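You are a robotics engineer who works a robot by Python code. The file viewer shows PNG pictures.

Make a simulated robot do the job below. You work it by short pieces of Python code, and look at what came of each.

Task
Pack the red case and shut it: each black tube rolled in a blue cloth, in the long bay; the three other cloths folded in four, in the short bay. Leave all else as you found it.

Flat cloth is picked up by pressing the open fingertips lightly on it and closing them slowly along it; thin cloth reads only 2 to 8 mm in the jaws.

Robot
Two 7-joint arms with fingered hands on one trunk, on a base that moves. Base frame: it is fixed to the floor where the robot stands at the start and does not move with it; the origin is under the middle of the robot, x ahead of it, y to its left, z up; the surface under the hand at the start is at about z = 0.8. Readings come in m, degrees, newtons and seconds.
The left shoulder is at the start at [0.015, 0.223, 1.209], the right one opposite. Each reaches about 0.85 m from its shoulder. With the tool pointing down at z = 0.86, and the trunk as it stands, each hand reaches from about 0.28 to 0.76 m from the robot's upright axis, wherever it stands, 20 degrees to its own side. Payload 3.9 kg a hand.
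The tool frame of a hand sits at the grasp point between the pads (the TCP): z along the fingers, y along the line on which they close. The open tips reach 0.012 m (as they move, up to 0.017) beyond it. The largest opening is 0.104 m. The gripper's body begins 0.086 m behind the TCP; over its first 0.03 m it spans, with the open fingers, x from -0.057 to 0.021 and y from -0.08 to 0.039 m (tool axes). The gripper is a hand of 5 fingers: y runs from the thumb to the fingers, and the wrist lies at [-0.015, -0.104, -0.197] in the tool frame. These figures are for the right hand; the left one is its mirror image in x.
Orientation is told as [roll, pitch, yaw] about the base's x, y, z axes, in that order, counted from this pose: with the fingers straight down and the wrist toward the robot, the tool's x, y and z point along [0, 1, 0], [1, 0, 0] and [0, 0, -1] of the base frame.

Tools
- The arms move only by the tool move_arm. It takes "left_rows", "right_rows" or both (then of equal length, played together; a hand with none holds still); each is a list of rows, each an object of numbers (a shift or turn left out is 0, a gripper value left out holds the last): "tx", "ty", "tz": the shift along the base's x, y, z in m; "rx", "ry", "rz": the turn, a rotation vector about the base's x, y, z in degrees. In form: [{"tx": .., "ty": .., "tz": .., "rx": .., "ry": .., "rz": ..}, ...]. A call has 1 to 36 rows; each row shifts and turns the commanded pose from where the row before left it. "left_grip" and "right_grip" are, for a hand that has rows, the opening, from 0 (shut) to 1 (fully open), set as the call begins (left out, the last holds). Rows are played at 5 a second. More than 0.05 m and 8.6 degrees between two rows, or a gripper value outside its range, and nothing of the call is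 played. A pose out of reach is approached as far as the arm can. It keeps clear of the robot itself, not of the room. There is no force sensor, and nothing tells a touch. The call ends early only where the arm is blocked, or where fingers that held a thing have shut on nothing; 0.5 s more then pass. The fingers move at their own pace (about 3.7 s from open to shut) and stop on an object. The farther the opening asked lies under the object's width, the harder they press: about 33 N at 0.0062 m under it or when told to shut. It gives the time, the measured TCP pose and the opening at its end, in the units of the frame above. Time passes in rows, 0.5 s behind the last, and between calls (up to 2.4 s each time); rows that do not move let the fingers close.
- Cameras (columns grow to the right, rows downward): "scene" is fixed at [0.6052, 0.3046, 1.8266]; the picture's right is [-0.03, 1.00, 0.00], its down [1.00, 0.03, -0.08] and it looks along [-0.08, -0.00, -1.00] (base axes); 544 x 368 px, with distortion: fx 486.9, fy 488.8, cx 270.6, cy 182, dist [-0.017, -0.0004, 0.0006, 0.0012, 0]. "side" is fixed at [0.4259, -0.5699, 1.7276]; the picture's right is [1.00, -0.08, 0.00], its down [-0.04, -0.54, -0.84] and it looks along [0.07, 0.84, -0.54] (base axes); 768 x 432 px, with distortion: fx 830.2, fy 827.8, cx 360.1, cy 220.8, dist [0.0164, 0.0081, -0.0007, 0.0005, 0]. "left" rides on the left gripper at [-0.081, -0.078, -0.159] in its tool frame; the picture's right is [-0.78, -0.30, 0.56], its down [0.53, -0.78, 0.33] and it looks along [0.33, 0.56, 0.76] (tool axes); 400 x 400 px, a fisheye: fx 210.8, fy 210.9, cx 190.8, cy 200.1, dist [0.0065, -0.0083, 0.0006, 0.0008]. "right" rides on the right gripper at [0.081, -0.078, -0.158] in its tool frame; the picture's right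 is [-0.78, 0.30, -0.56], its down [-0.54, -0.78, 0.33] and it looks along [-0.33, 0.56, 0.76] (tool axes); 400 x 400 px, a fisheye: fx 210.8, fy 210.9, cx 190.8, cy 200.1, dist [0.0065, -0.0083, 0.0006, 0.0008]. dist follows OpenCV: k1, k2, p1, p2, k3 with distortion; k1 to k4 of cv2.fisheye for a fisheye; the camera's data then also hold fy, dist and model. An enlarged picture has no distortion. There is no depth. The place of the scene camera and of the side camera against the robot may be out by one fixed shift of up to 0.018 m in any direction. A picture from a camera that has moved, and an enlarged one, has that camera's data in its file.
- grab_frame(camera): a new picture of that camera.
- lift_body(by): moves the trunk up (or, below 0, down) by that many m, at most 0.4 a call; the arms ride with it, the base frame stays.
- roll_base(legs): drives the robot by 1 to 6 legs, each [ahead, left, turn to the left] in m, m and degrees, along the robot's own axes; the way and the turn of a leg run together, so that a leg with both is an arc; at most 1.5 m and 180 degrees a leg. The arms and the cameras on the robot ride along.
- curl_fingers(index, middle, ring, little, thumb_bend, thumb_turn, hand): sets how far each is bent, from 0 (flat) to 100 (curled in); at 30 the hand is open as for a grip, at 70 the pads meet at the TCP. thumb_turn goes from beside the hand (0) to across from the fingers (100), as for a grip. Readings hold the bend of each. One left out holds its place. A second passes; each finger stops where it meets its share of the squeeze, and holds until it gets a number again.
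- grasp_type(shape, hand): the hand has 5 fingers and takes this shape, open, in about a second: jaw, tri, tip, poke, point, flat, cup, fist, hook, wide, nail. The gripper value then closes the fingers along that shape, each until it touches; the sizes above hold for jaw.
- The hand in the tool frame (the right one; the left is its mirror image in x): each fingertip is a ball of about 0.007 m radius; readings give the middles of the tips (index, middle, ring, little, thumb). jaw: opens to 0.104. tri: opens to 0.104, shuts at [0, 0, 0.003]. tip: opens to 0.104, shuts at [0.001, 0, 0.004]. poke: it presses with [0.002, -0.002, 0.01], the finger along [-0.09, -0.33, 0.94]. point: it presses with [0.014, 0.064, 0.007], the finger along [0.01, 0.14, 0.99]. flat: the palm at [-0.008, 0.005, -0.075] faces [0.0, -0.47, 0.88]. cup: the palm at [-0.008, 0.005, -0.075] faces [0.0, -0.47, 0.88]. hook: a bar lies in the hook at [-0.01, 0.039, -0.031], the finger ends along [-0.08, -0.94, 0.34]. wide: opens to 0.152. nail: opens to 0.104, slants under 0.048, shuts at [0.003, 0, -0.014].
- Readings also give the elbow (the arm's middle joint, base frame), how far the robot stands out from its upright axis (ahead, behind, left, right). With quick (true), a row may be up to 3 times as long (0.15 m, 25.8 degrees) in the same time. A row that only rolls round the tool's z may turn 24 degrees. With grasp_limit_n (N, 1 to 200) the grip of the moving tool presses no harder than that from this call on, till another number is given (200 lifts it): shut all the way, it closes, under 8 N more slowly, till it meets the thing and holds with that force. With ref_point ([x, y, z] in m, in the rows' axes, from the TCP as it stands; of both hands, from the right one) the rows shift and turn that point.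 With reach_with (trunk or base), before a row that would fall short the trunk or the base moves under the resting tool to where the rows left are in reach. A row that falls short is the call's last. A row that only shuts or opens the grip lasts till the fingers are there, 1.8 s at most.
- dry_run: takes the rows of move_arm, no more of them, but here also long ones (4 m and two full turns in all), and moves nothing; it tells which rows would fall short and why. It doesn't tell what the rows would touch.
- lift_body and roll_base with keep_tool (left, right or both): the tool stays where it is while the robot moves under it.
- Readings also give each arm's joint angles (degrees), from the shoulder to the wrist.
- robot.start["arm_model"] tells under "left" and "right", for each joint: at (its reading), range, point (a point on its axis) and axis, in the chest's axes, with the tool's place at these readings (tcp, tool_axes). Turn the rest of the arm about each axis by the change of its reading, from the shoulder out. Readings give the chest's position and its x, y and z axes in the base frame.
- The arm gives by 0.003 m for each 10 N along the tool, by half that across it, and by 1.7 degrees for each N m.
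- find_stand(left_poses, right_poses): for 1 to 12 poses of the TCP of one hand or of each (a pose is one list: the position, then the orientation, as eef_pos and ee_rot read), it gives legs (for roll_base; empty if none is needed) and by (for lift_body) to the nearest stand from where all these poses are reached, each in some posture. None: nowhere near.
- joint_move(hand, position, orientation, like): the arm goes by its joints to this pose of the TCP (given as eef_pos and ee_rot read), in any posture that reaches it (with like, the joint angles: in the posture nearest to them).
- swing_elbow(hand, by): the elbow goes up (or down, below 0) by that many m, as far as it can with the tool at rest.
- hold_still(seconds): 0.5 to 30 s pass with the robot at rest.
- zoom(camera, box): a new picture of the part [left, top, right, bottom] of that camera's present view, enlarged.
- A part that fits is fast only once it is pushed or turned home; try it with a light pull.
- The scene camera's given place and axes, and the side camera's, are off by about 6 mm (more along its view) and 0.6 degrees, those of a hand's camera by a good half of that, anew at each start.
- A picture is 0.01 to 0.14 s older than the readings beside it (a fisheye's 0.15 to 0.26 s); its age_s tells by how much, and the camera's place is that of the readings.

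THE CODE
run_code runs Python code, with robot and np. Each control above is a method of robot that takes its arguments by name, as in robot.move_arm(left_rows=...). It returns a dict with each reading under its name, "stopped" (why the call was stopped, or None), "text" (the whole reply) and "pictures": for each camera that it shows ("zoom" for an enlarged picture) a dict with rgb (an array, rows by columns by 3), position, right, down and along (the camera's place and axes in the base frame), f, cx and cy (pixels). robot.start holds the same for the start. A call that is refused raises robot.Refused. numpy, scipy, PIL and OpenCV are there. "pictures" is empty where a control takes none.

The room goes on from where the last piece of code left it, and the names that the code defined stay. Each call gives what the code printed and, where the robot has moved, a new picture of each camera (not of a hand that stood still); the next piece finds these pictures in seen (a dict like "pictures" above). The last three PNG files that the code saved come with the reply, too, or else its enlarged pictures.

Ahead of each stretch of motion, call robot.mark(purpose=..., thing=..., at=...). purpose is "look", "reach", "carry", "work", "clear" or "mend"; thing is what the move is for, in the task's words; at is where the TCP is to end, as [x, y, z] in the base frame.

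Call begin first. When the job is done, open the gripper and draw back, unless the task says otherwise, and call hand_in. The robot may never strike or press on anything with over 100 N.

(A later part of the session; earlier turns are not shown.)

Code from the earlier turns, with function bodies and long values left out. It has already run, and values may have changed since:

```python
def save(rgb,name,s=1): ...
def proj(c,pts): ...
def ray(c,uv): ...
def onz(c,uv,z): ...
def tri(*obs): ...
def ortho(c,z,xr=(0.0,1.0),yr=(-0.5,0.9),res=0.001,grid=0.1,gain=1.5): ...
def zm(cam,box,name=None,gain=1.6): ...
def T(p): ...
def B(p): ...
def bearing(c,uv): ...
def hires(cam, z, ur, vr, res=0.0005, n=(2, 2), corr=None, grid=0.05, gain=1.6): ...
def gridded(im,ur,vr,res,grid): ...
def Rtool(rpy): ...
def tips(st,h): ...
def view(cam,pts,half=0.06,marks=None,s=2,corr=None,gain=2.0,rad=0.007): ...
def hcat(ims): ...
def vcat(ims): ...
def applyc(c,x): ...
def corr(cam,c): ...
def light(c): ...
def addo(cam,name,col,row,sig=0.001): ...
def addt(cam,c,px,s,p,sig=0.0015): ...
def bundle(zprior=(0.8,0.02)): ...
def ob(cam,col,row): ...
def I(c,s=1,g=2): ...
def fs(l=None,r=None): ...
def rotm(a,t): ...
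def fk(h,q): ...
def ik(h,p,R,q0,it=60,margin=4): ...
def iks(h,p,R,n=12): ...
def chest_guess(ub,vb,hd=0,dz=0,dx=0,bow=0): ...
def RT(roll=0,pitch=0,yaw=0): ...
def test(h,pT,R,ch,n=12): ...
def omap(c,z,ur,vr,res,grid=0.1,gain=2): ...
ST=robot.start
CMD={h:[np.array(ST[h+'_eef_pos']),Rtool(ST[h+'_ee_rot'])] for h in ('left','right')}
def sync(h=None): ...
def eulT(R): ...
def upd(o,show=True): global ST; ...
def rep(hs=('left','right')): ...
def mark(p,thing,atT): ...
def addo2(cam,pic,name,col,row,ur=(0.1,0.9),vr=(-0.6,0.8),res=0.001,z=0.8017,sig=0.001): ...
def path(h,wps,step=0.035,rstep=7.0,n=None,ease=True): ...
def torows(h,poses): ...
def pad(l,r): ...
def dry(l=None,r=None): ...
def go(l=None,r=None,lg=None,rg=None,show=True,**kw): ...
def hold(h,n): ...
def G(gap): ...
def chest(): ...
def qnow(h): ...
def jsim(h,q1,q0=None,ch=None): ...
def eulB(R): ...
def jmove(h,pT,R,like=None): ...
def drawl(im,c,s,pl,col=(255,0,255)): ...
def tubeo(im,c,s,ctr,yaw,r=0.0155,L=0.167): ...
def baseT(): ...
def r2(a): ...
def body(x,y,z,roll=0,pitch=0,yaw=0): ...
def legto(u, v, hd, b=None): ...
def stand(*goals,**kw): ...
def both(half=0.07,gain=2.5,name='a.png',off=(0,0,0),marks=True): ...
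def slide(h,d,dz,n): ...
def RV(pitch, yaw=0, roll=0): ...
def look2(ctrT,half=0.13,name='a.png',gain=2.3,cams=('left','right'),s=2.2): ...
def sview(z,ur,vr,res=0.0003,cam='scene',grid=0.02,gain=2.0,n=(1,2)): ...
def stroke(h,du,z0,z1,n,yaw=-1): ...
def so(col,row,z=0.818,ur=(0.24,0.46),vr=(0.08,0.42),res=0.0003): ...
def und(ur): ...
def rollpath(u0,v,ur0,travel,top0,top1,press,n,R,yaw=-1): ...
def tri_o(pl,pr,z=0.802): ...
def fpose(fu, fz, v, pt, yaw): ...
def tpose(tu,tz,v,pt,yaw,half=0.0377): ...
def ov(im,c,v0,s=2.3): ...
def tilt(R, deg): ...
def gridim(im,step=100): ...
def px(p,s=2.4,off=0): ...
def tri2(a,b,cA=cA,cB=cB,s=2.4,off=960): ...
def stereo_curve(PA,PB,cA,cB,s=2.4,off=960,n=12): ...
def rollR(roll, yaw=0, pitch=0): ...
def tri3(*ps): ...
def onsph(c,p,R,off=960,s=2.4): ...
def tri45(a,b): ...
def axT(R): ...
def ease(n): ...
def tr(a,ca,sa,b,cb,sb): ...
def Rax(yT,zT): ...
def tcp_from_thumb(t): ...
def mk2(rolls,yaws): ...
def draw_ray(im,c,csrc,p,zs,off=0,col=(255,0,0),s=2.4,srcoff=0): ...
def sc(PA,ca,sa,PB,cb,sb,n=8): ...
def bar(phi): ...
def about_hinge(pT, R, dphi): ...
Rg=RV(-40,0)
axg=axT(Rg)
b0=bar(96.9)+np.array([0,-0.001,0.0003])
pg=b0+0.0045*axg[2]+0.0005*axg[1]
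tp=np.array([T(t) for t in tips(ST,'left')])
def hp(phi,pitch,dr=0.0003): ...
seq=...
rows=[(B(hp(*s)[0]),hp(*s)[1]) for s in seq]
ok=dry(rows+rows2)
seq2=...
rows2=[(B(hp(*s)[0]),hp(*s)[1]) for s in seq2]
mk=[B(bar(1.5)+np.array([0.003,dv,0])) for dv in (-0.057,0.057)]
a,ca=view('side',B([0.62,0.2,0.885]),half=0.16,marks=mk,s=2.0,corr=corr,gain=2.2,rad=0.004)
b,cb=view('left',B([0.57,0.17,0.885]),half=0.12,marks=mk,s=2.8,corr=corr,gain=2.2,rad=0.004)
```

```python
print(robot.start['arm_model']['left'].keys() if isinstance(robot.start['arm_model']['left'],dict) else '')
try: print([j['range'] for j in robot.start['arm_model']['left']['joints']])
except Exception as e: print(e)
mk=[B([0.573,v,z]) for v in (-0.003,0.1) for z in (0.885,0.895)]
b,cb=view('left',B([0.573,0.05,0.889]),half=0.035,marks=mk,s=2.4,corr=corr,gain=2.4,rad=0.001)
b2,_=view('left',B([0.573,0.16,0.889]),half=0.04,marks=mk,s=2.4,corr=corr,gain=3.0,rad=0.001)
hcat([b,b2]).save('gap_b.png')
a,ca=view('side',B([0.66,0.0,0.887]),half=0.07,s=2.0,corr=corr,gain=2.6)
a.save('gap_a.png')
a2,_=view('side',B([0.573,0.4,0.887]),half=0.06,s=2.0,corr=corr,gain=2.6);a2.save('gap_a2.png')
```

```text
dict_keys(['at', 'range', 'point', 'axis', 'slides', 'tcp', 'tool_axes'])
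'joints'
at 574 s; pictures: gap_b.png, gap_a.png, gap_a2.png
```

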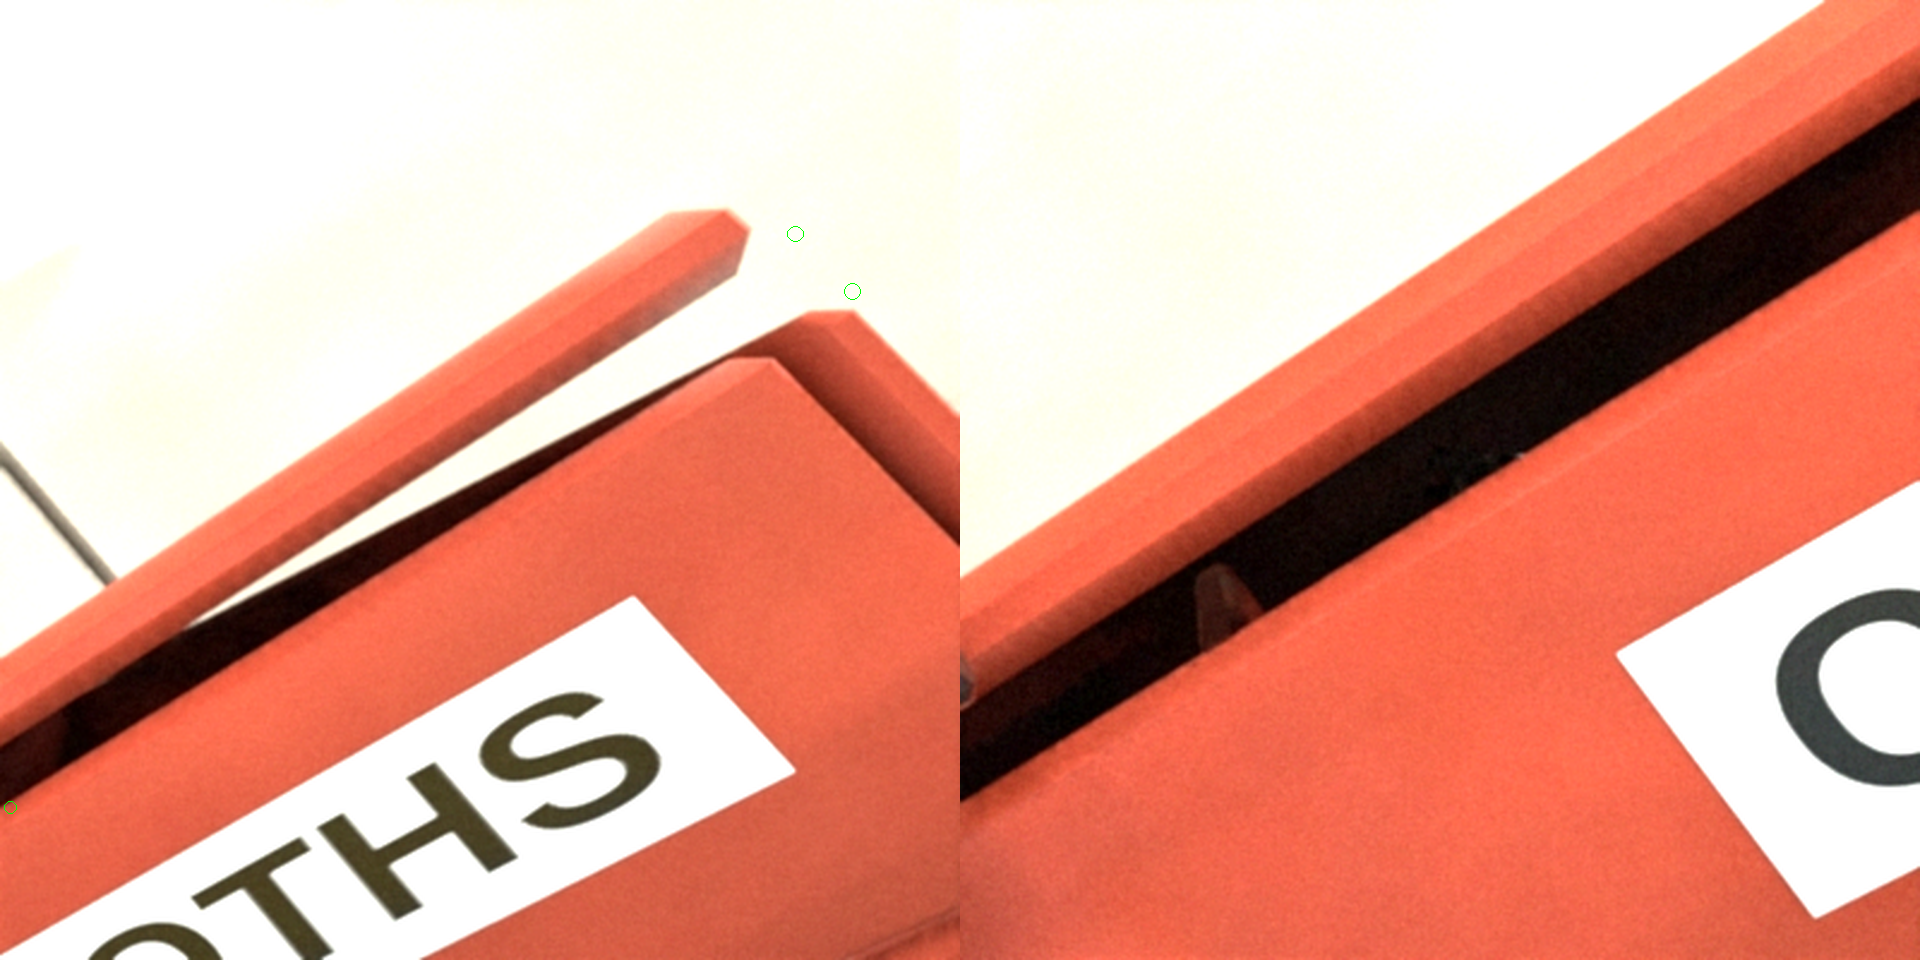

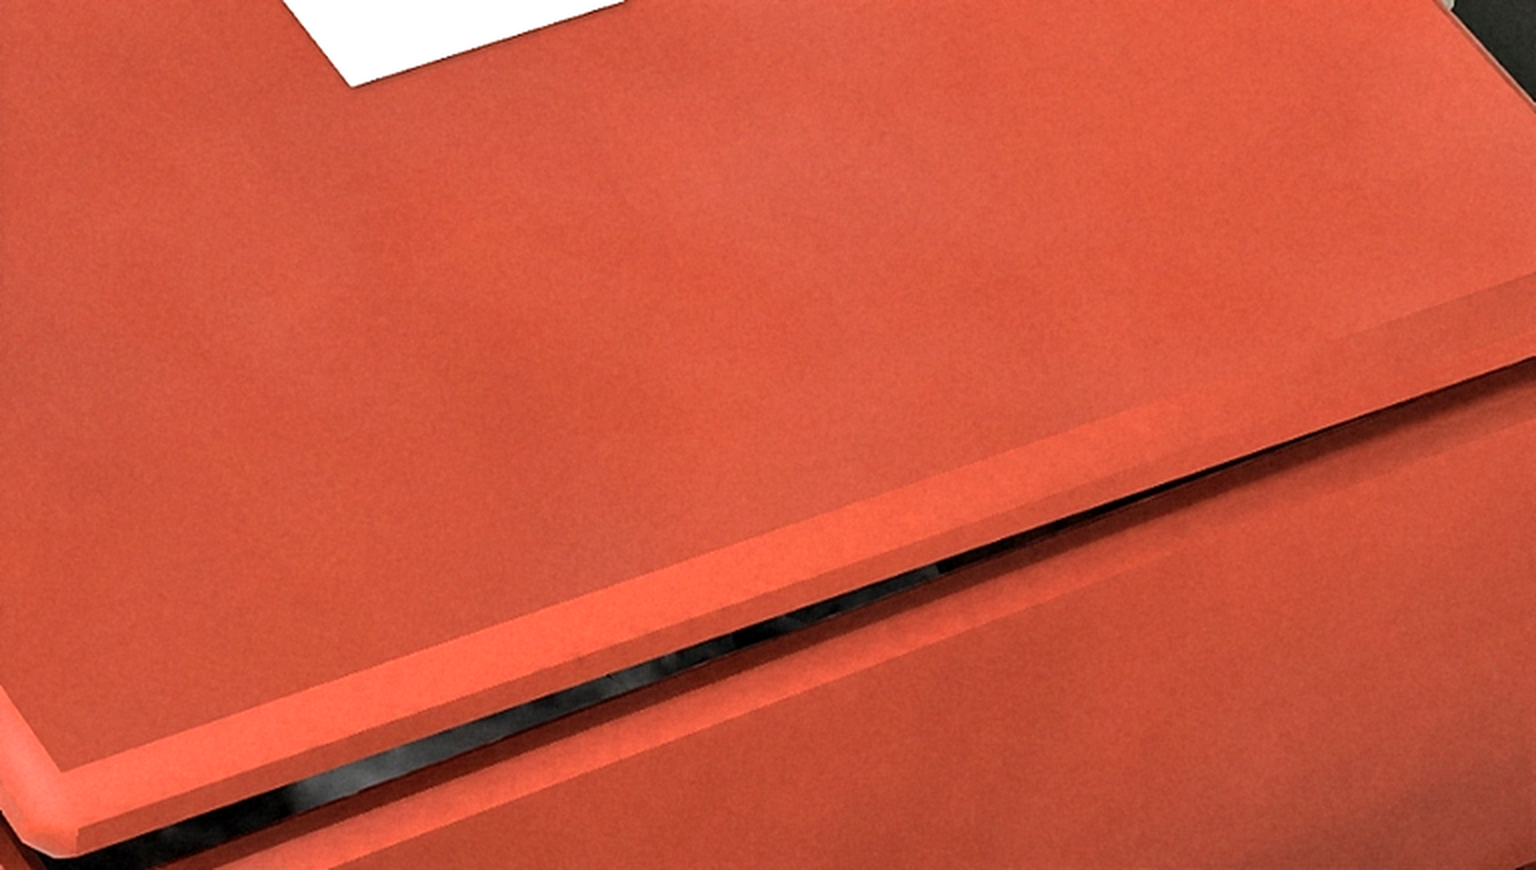

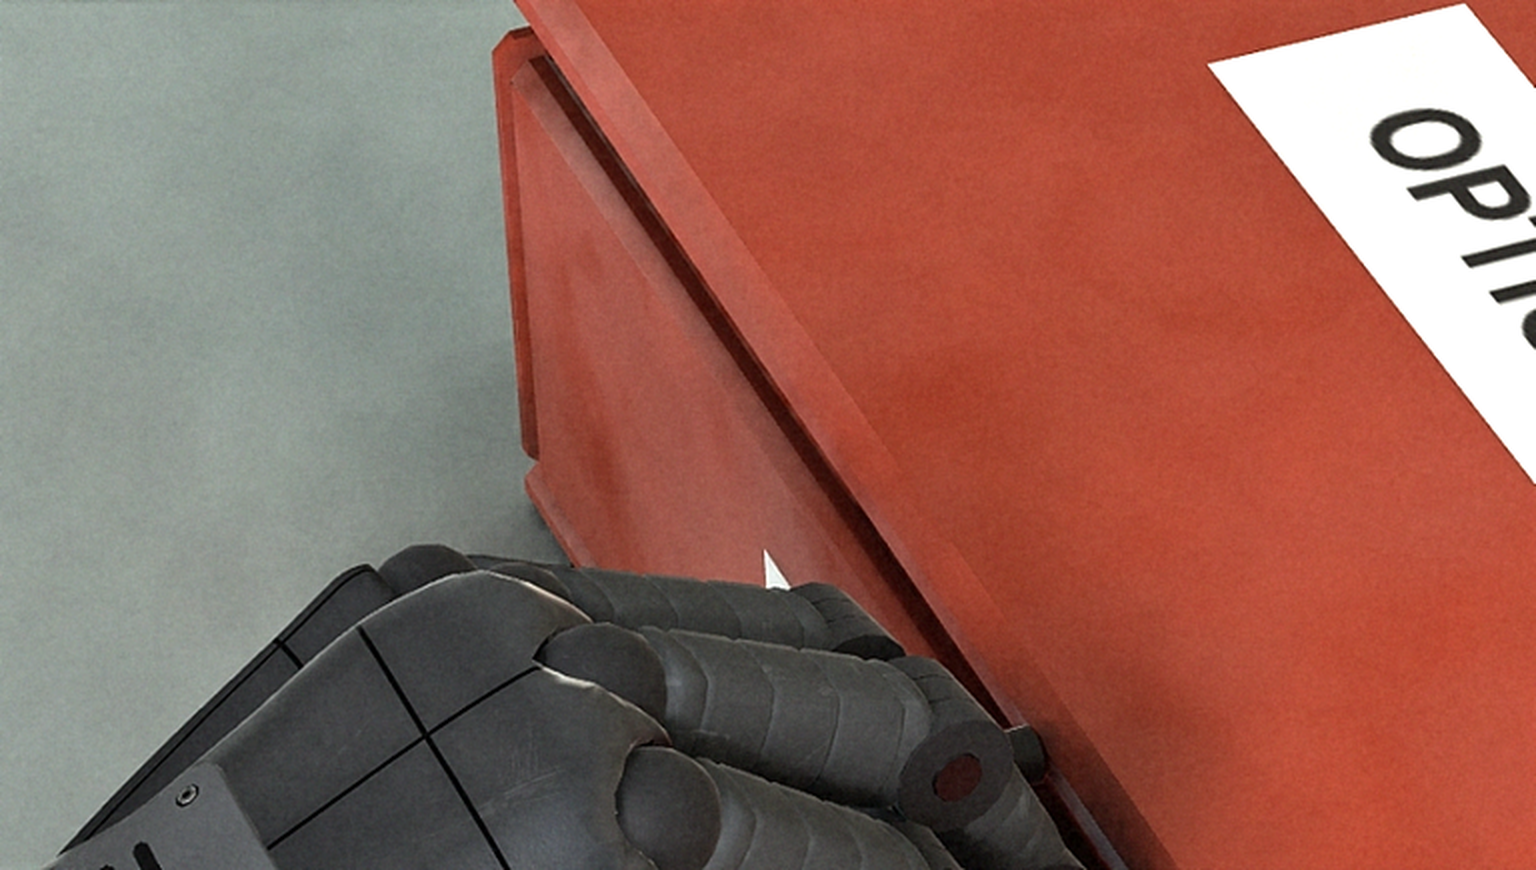

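```python
print(robot.start['arm_model']['left']['range'])
p_c=T(CMD['left'][0]);print(p_c)
p1=p_c+np.array([-0.0005,0,-0.005]);R1=RV(-58,0)
rows=path('left',[(p1,R1)],n=3,ease=False)
if dry(rows):
    mark('work','lid of the red case',p1)
    o=go(rows)
    b,cb=view('left',B([0.573,0.05,0.889]),half=0.035,marks=mk,s=2.4,corr=corr,gain=2.2,rad=0.001)
    b2,_=view('left',B([0.548,0.23,0.895]),half=0.05,s=2.4,corr=corr,gain=2.6,rad=0.001)
    hcat([b,b2]).save('gap_b2.png')
```

```text
[[-66.0, 170.0], [-23.0, 147.0], [-147.0, 147.0], [2.0, 144.0], [-164.0, 164.0], [-115.0, 115.0], [-172.0, 172.0]]
[0.5519 0.255  0.8912]
DRY 3 rows: every row is in reach
   left errT [0.001  0.0005 0.0057] ang 1.2
t 575.4 stopped None | baseT [-0.0064  0.0298] -21.2 chest z 1.2123
  left T [0.5524 0.2555 0.8919] [  2.1 -58.5  -1.7] gap 0.0 q [49.6, 70.1, -106.8, 110.8, -52.7, -87.5, 132.3] elbowT [0.28 0.48 1.12]
at 575 s; pictures: scene, left, side, gap_b2.png
```

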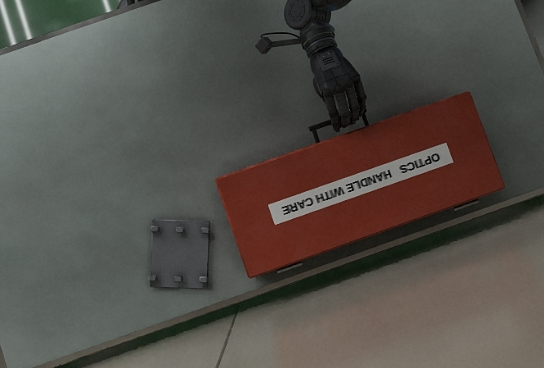

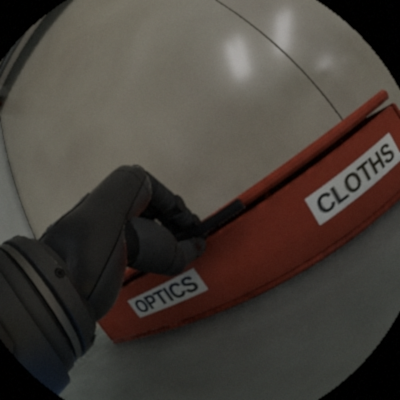

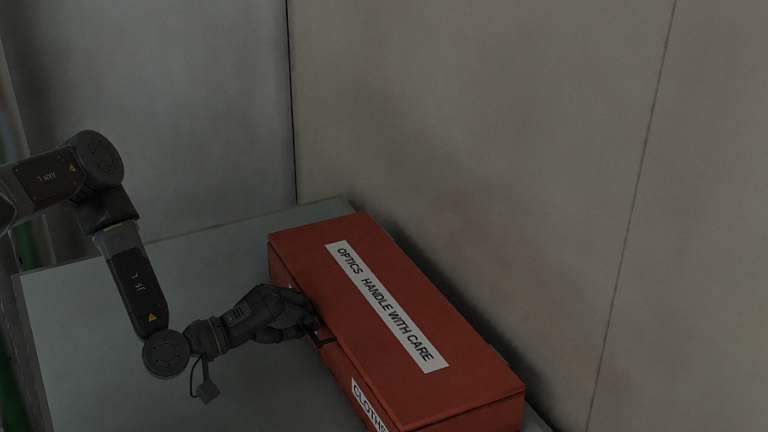

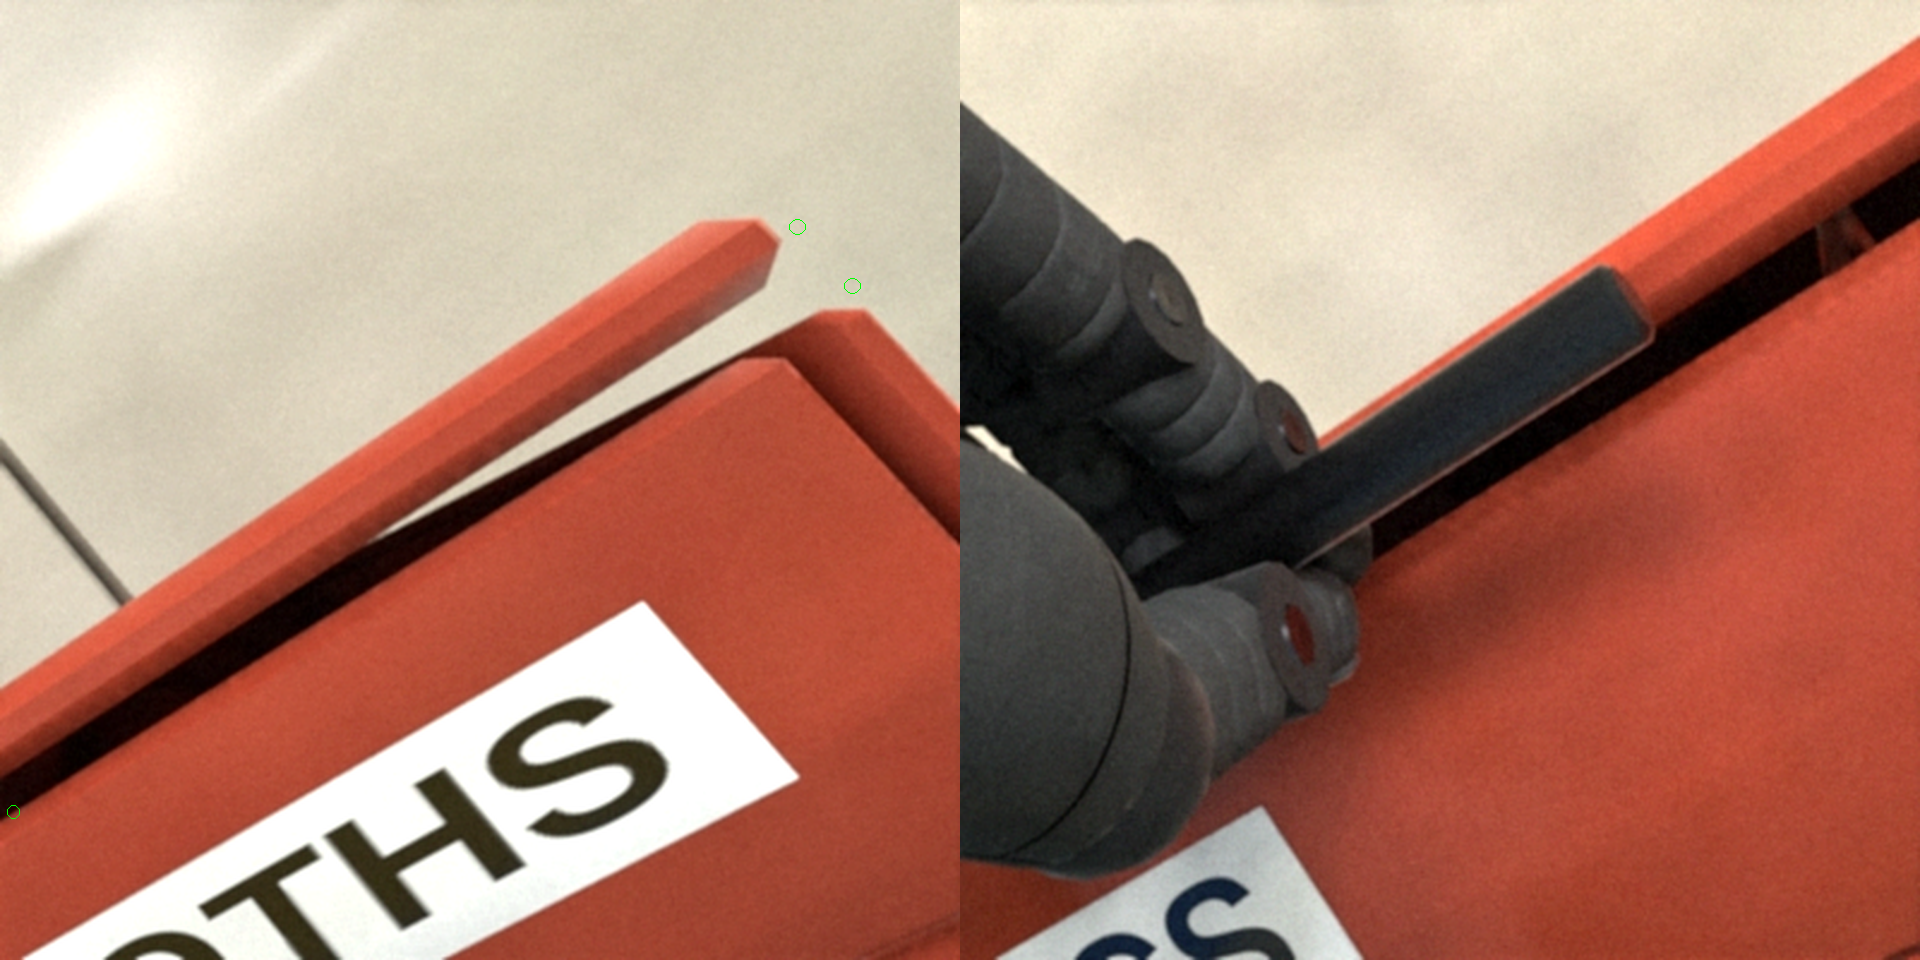

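```python
p2=p1+np.array([0,0,-0.006])
mark('work','lid of the red case',p2)
o=go(path('left',[(p2,R1)],n=3,ease=False))
print(np.round([T(t) for t in tips(ST,'left')],4))
b,cb=view('left',B([0.573,0.05,0.889]),half=0.035,marks=mk,s=2.4,corr=corr,gain=2.2,rad=0.001)
b2,_=view('left',B([0.548,0.23,0.895]),half=0.05,s=2.4,corr=corr,gain=2.6,rad=0.001)
hcat([b,b2]).save('gap_b3.png')
```

```text
left errT [0.001  0.0009 0.0063] ang 0.8
t 576.5 stopped None | baseT [-0.0064  0.0298] -21.2 chest z 1.2123
  left T [0.5524 0.2559 0.8865] [  1.2 -58.5  -1.1] gap 0.0 q [49.0, 69.5, -106.8, 109.7, -53.0, -87.6, 133.5] elbowT [0.28 0.48 1.12]
[[0.5568 0.2488 0.8868]
 [0.5531 0.2657 0.8864]
 [0.5533 0.2827 0.8908]
 [0.5466 0.2966 0.8999]
 [0.5518 0.2564 0.8817]]
at 577 s; pictures: scene, left, side, gap_b3.png
```

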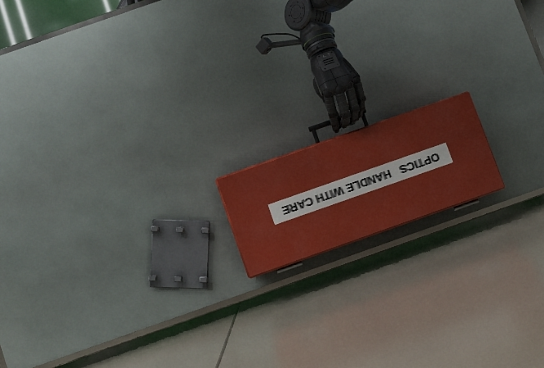

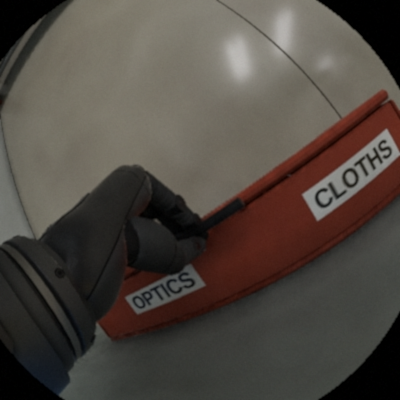

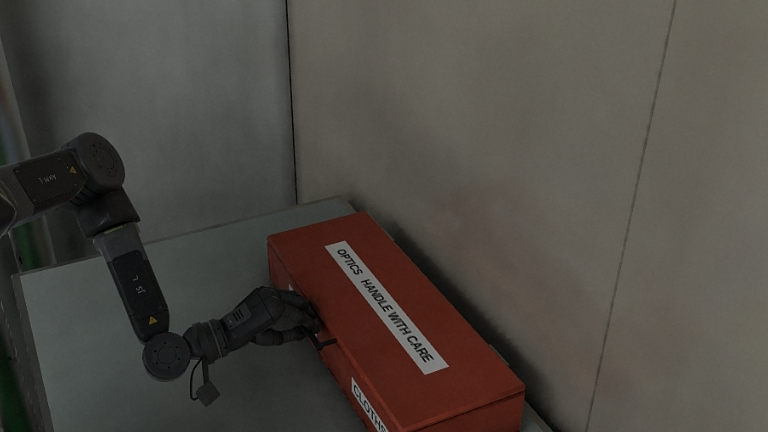

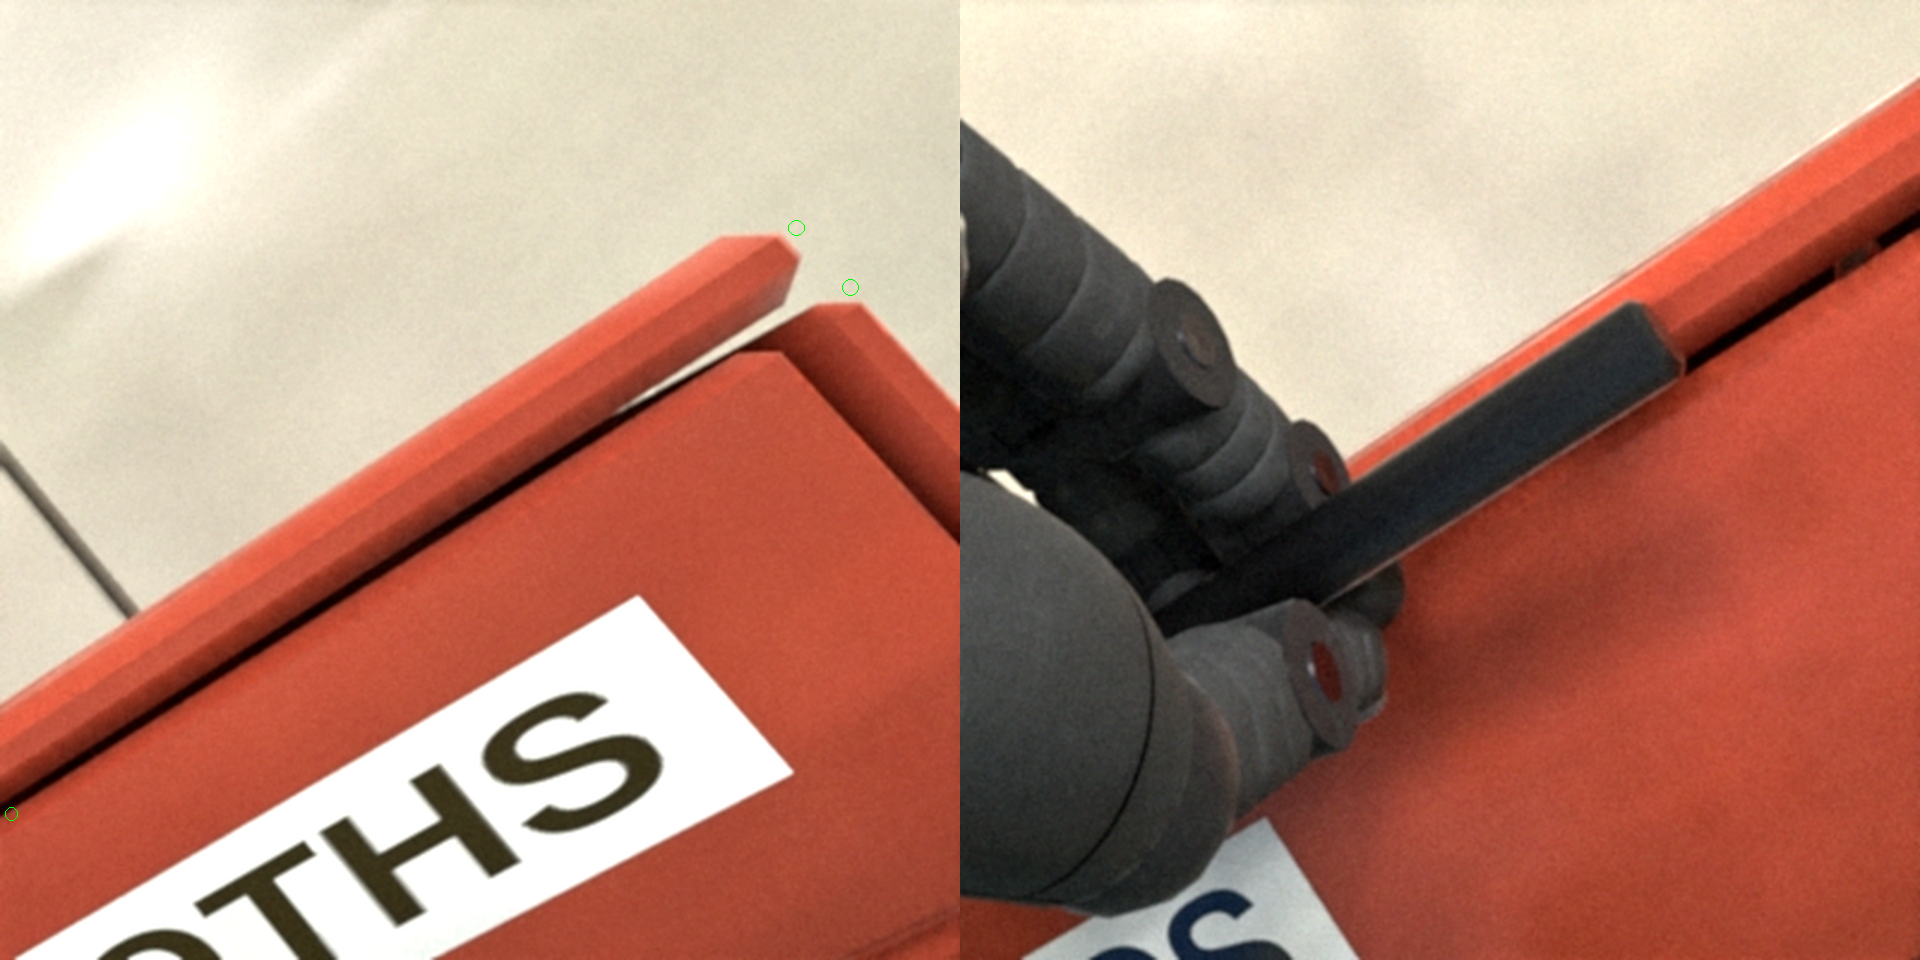

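```python
p3=p2+np.array([0,0,-0.0035])
mark('work','lid of the red case',p3)
o=go(path('left',[(p3,R1)],n=2,ease=False))
print(np.round([T(t) for t in tips(ST,'left')],4))
b,cb=view('left',B([0.573,0.05,0.889]),half=0.035,marks=mk,s=2.4,corr=corr,gain=2.2,rad=0.001)
b2,_=view('left',B([0.548,0.23,0.895]),half=0.05,s=2.4,corr=corr,gain=2.6,rad=0.001)
hcat([b,b2]).save('gap_b4.png')
a,ca=view('side',B([0.67,0.0,0.887]),half=0.075,s=2.0,corr=corr,gain=2.4);a.save('gap_a4.png')
```

```text
left errT [0.001  0.0005 0.0092] ang 0.8
t 577.3 stopped None | baseT [-0.0064  0.0298] -21.2 chest z 1.2124
  left T [0.5524 0.2555 0.8859] [  0.8 -58.7  -0.9] gap 0.0 q [48.8, 69.3, -106.7, 109.3, -53.3, -87.6, 134.0] elbowT [0.28 0.48 1.12]
[[0.5573 0.2492 0.8866]
 [0.5531 0.2653 0.8858]
 [0.5529 0.2818 0.889 ]
 [0.547  0.297  0.9   ]
 [0.5522 0.2562 0.8816]]
at 577 s; pictures: scene, side, gap_b4.png, gap_a4.png
```

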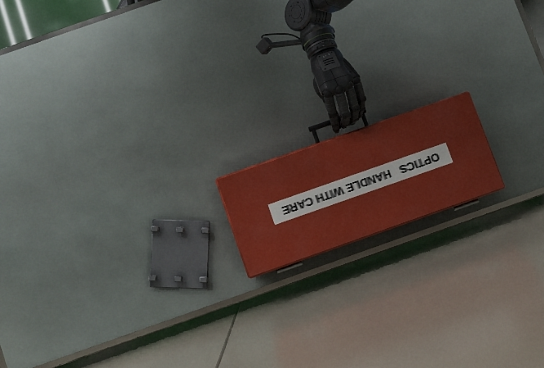

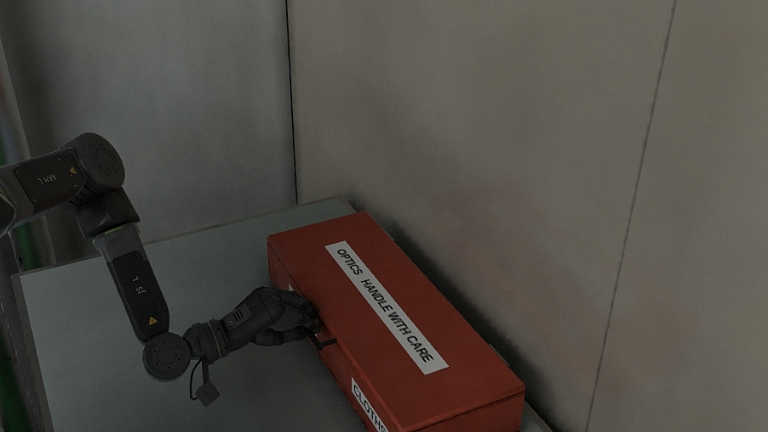

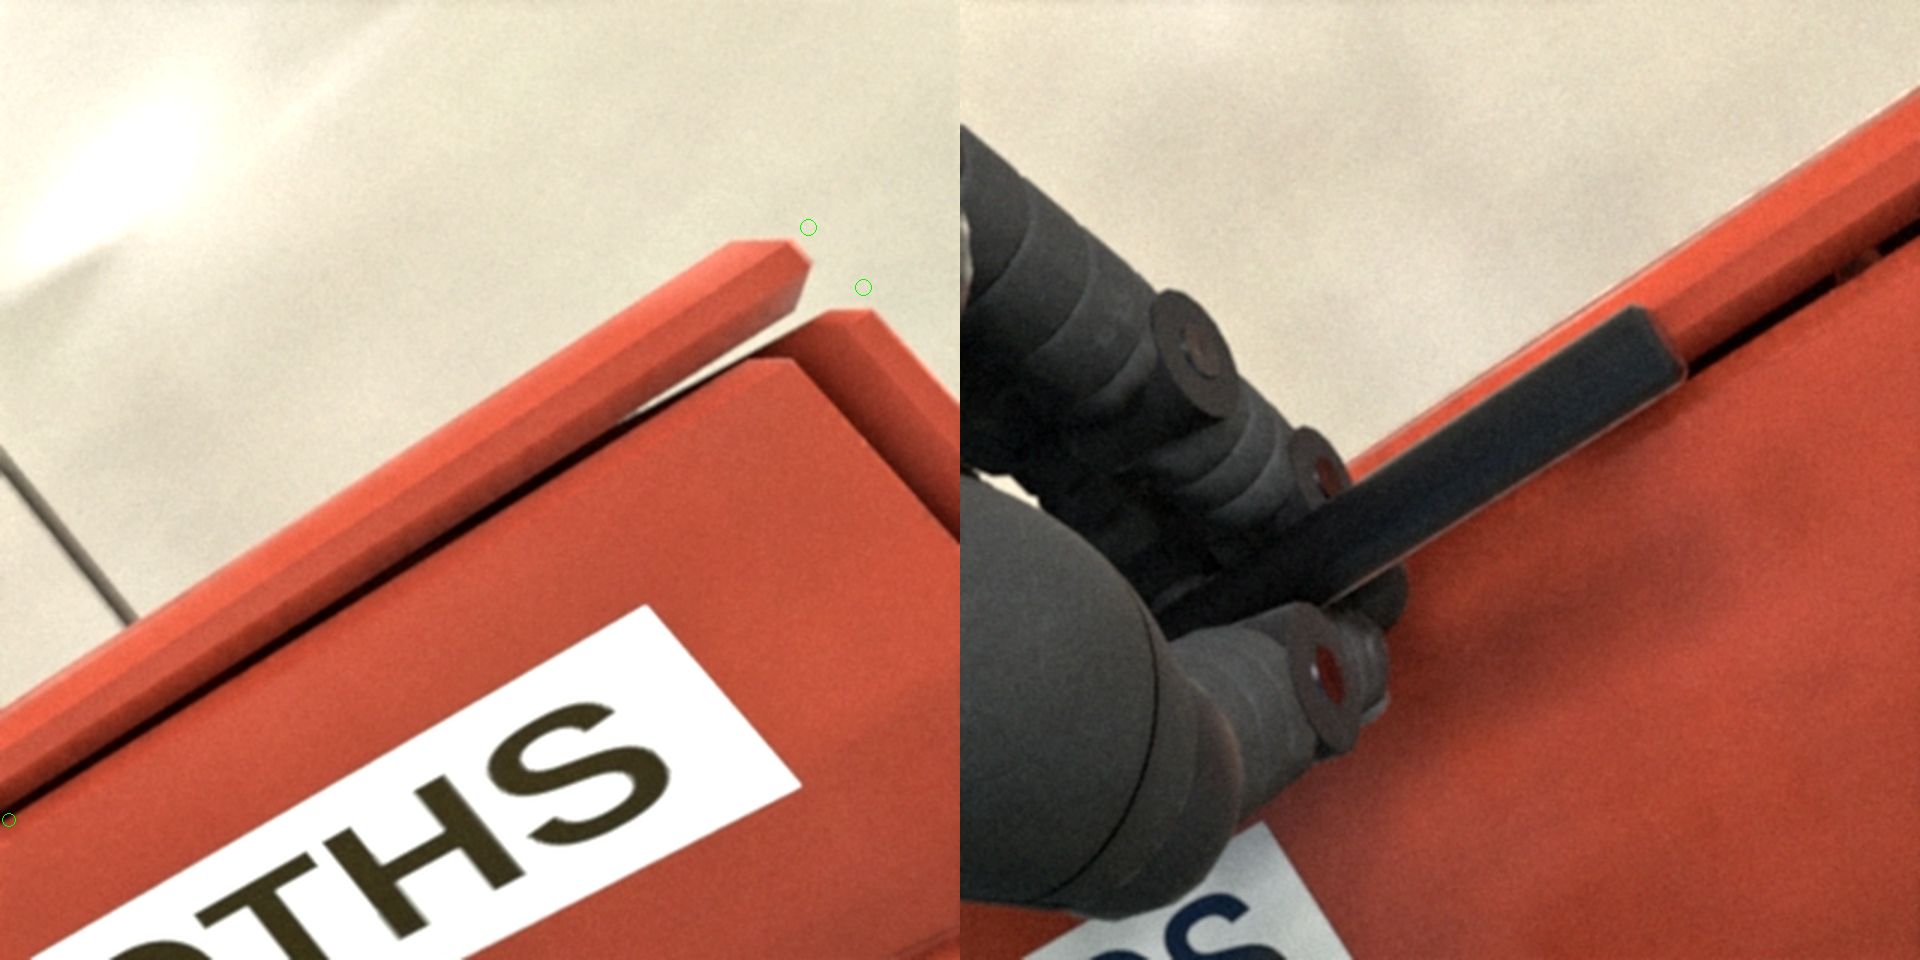

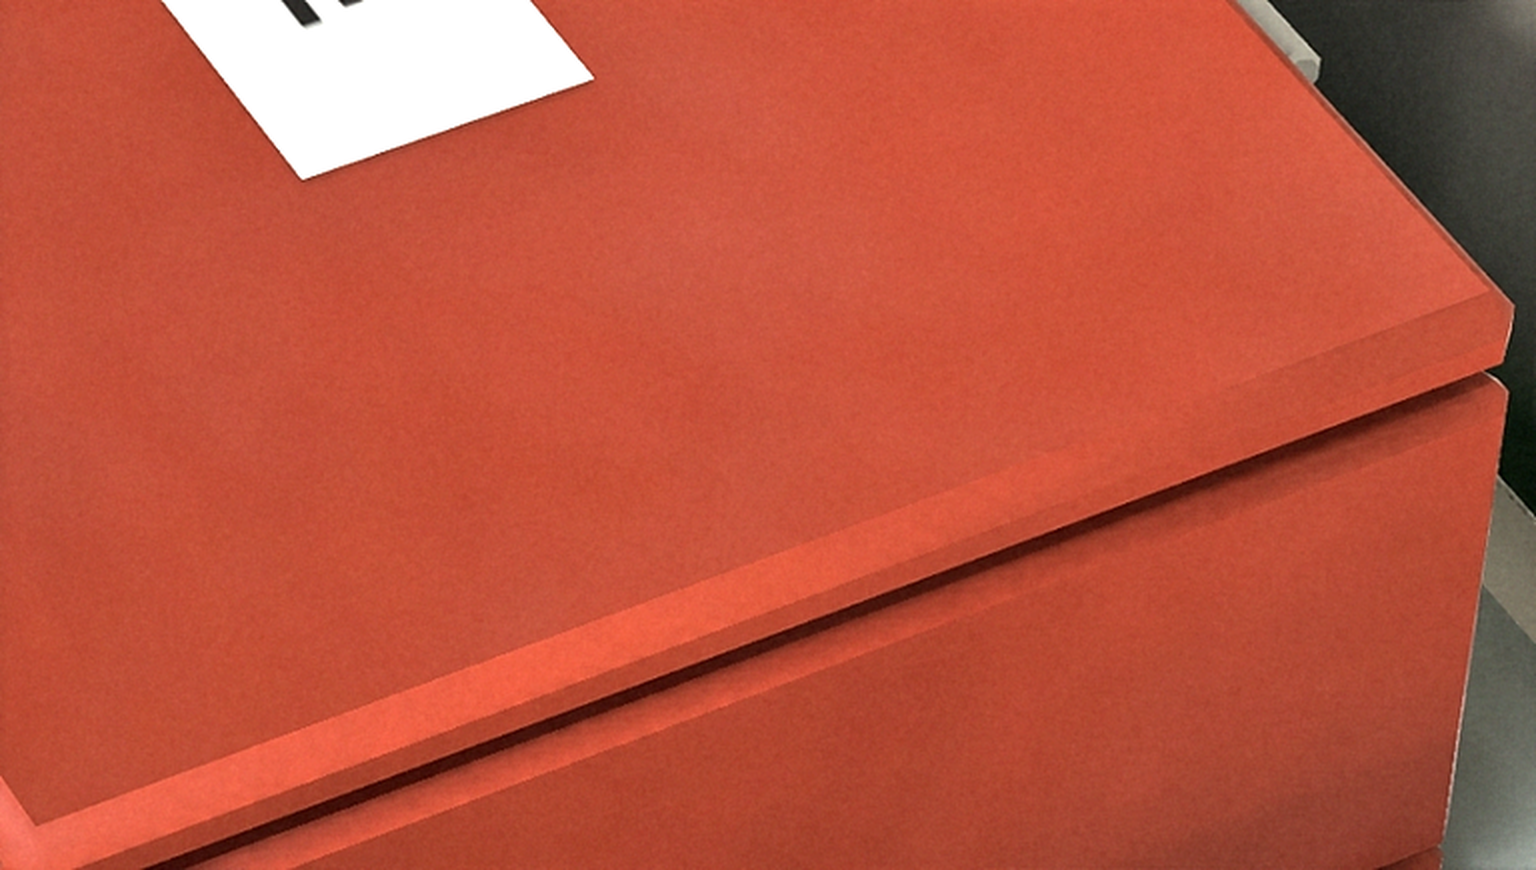

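```python
p4=np.array([0.5520,0.2552,0.8892])
mark('work','lid of the red case',p4)
o=go(path('left',[(p4,R1)],n=3,ease=False))
print(np.round([T(t) for t in tips(ST,'left')],4))
b,cb=view('left',B([0.573,0.05,0.889]),half=0.035,marks=mk,s=2.4,corr=corr,gain=2.2,rad=0.001)
b2,_=view('left',B([0.548,0.23,0.895]),half=0.05,s=2.4,corr=corr,gain=2.6,rad=0.001)
hcat([b,b2]).save('gap_b5.png')
```

```text
left errT [ 0.0006  0.0004 -0.0017] ang 0.6
t 578.3 stopped None | baseT [-0.0064  0.0297] -21.2 chest z 1.2122
  left T [0.5526 0.2556 0.8875] [  0.9 -57.8  -1.1] gap 0.0 q [49.0, 70.2, -106.4, 110.6, -52.8, -86.7, 133.2] elbowT [0.28 0.48 1.12]
[[0.5567 0.2511 0.8867]
 [0.5527 0.2669 0.8864]
 [0.5534 0.2825 0.89  ]
 [0.5466 0.2968 0.9013]
 [0.5524 0.2562 0.8822]]
at 578 s; pictures: scene, side, gap_b5.png
```

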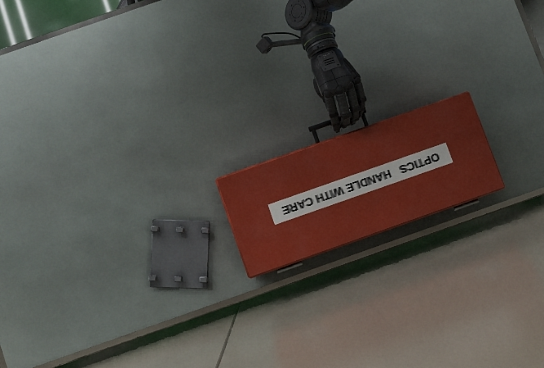

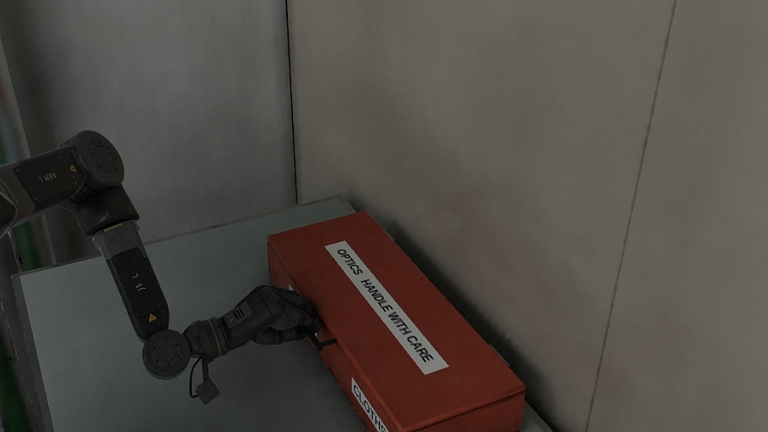

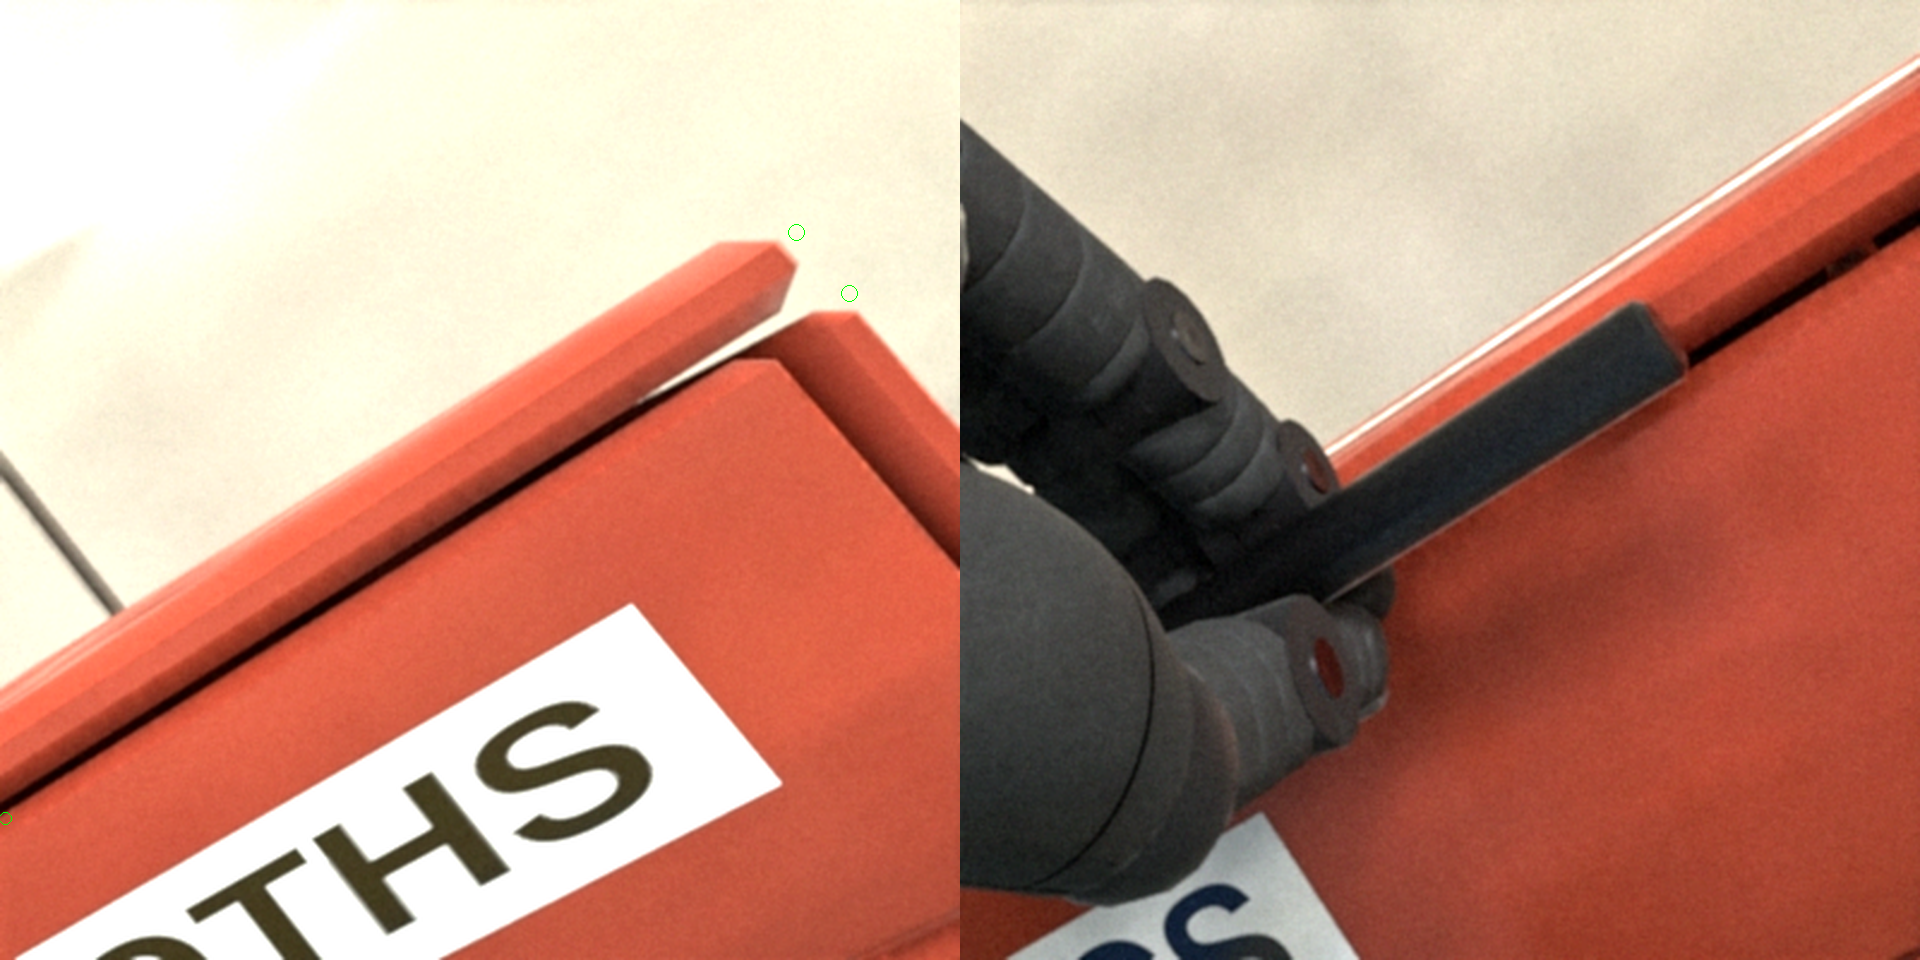

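```python
ax1=axT(R1);p5=np.array([0.5520,0.2555,0.8875])
pe=np.array([0.44,0.27,0.99]);Re=RV(-38,0)
out=path('left',[(p5-0.035*ax1[2],R1),(pe,Re)])
ok=dry([(B(p5),R1)]+out)
if ok:
    mark('clear','lid of the red case',pe)
    o=go([(B(p5),R1)]*3,lg=G(0.024))
    print(np.round([T(t) for t in tips(ST,'left')],4))
    if ST['left_finger_gap']>0.014:
        o=go(path('left',[(p5-0.035*ax1[2],R1)],n=2,ease=False),show=False)
        rows=path('left',[(pe,Re)],n=8)
        o=go(rows,hold('right',len(rows)),lg=1,rg=1)
```

```text
DRY 7 rows: left hand would fall short: row 6, 7 (row 6: joint 4 at its end (1 is at the shoulder); short by 0.005 m and 1.0 degrees; the last pose is in reach with the trunk moved by 0.05 m; with reach_with the robot looks for a place from which the rows are in reach)
at 578 s; pictures: scene, side
```

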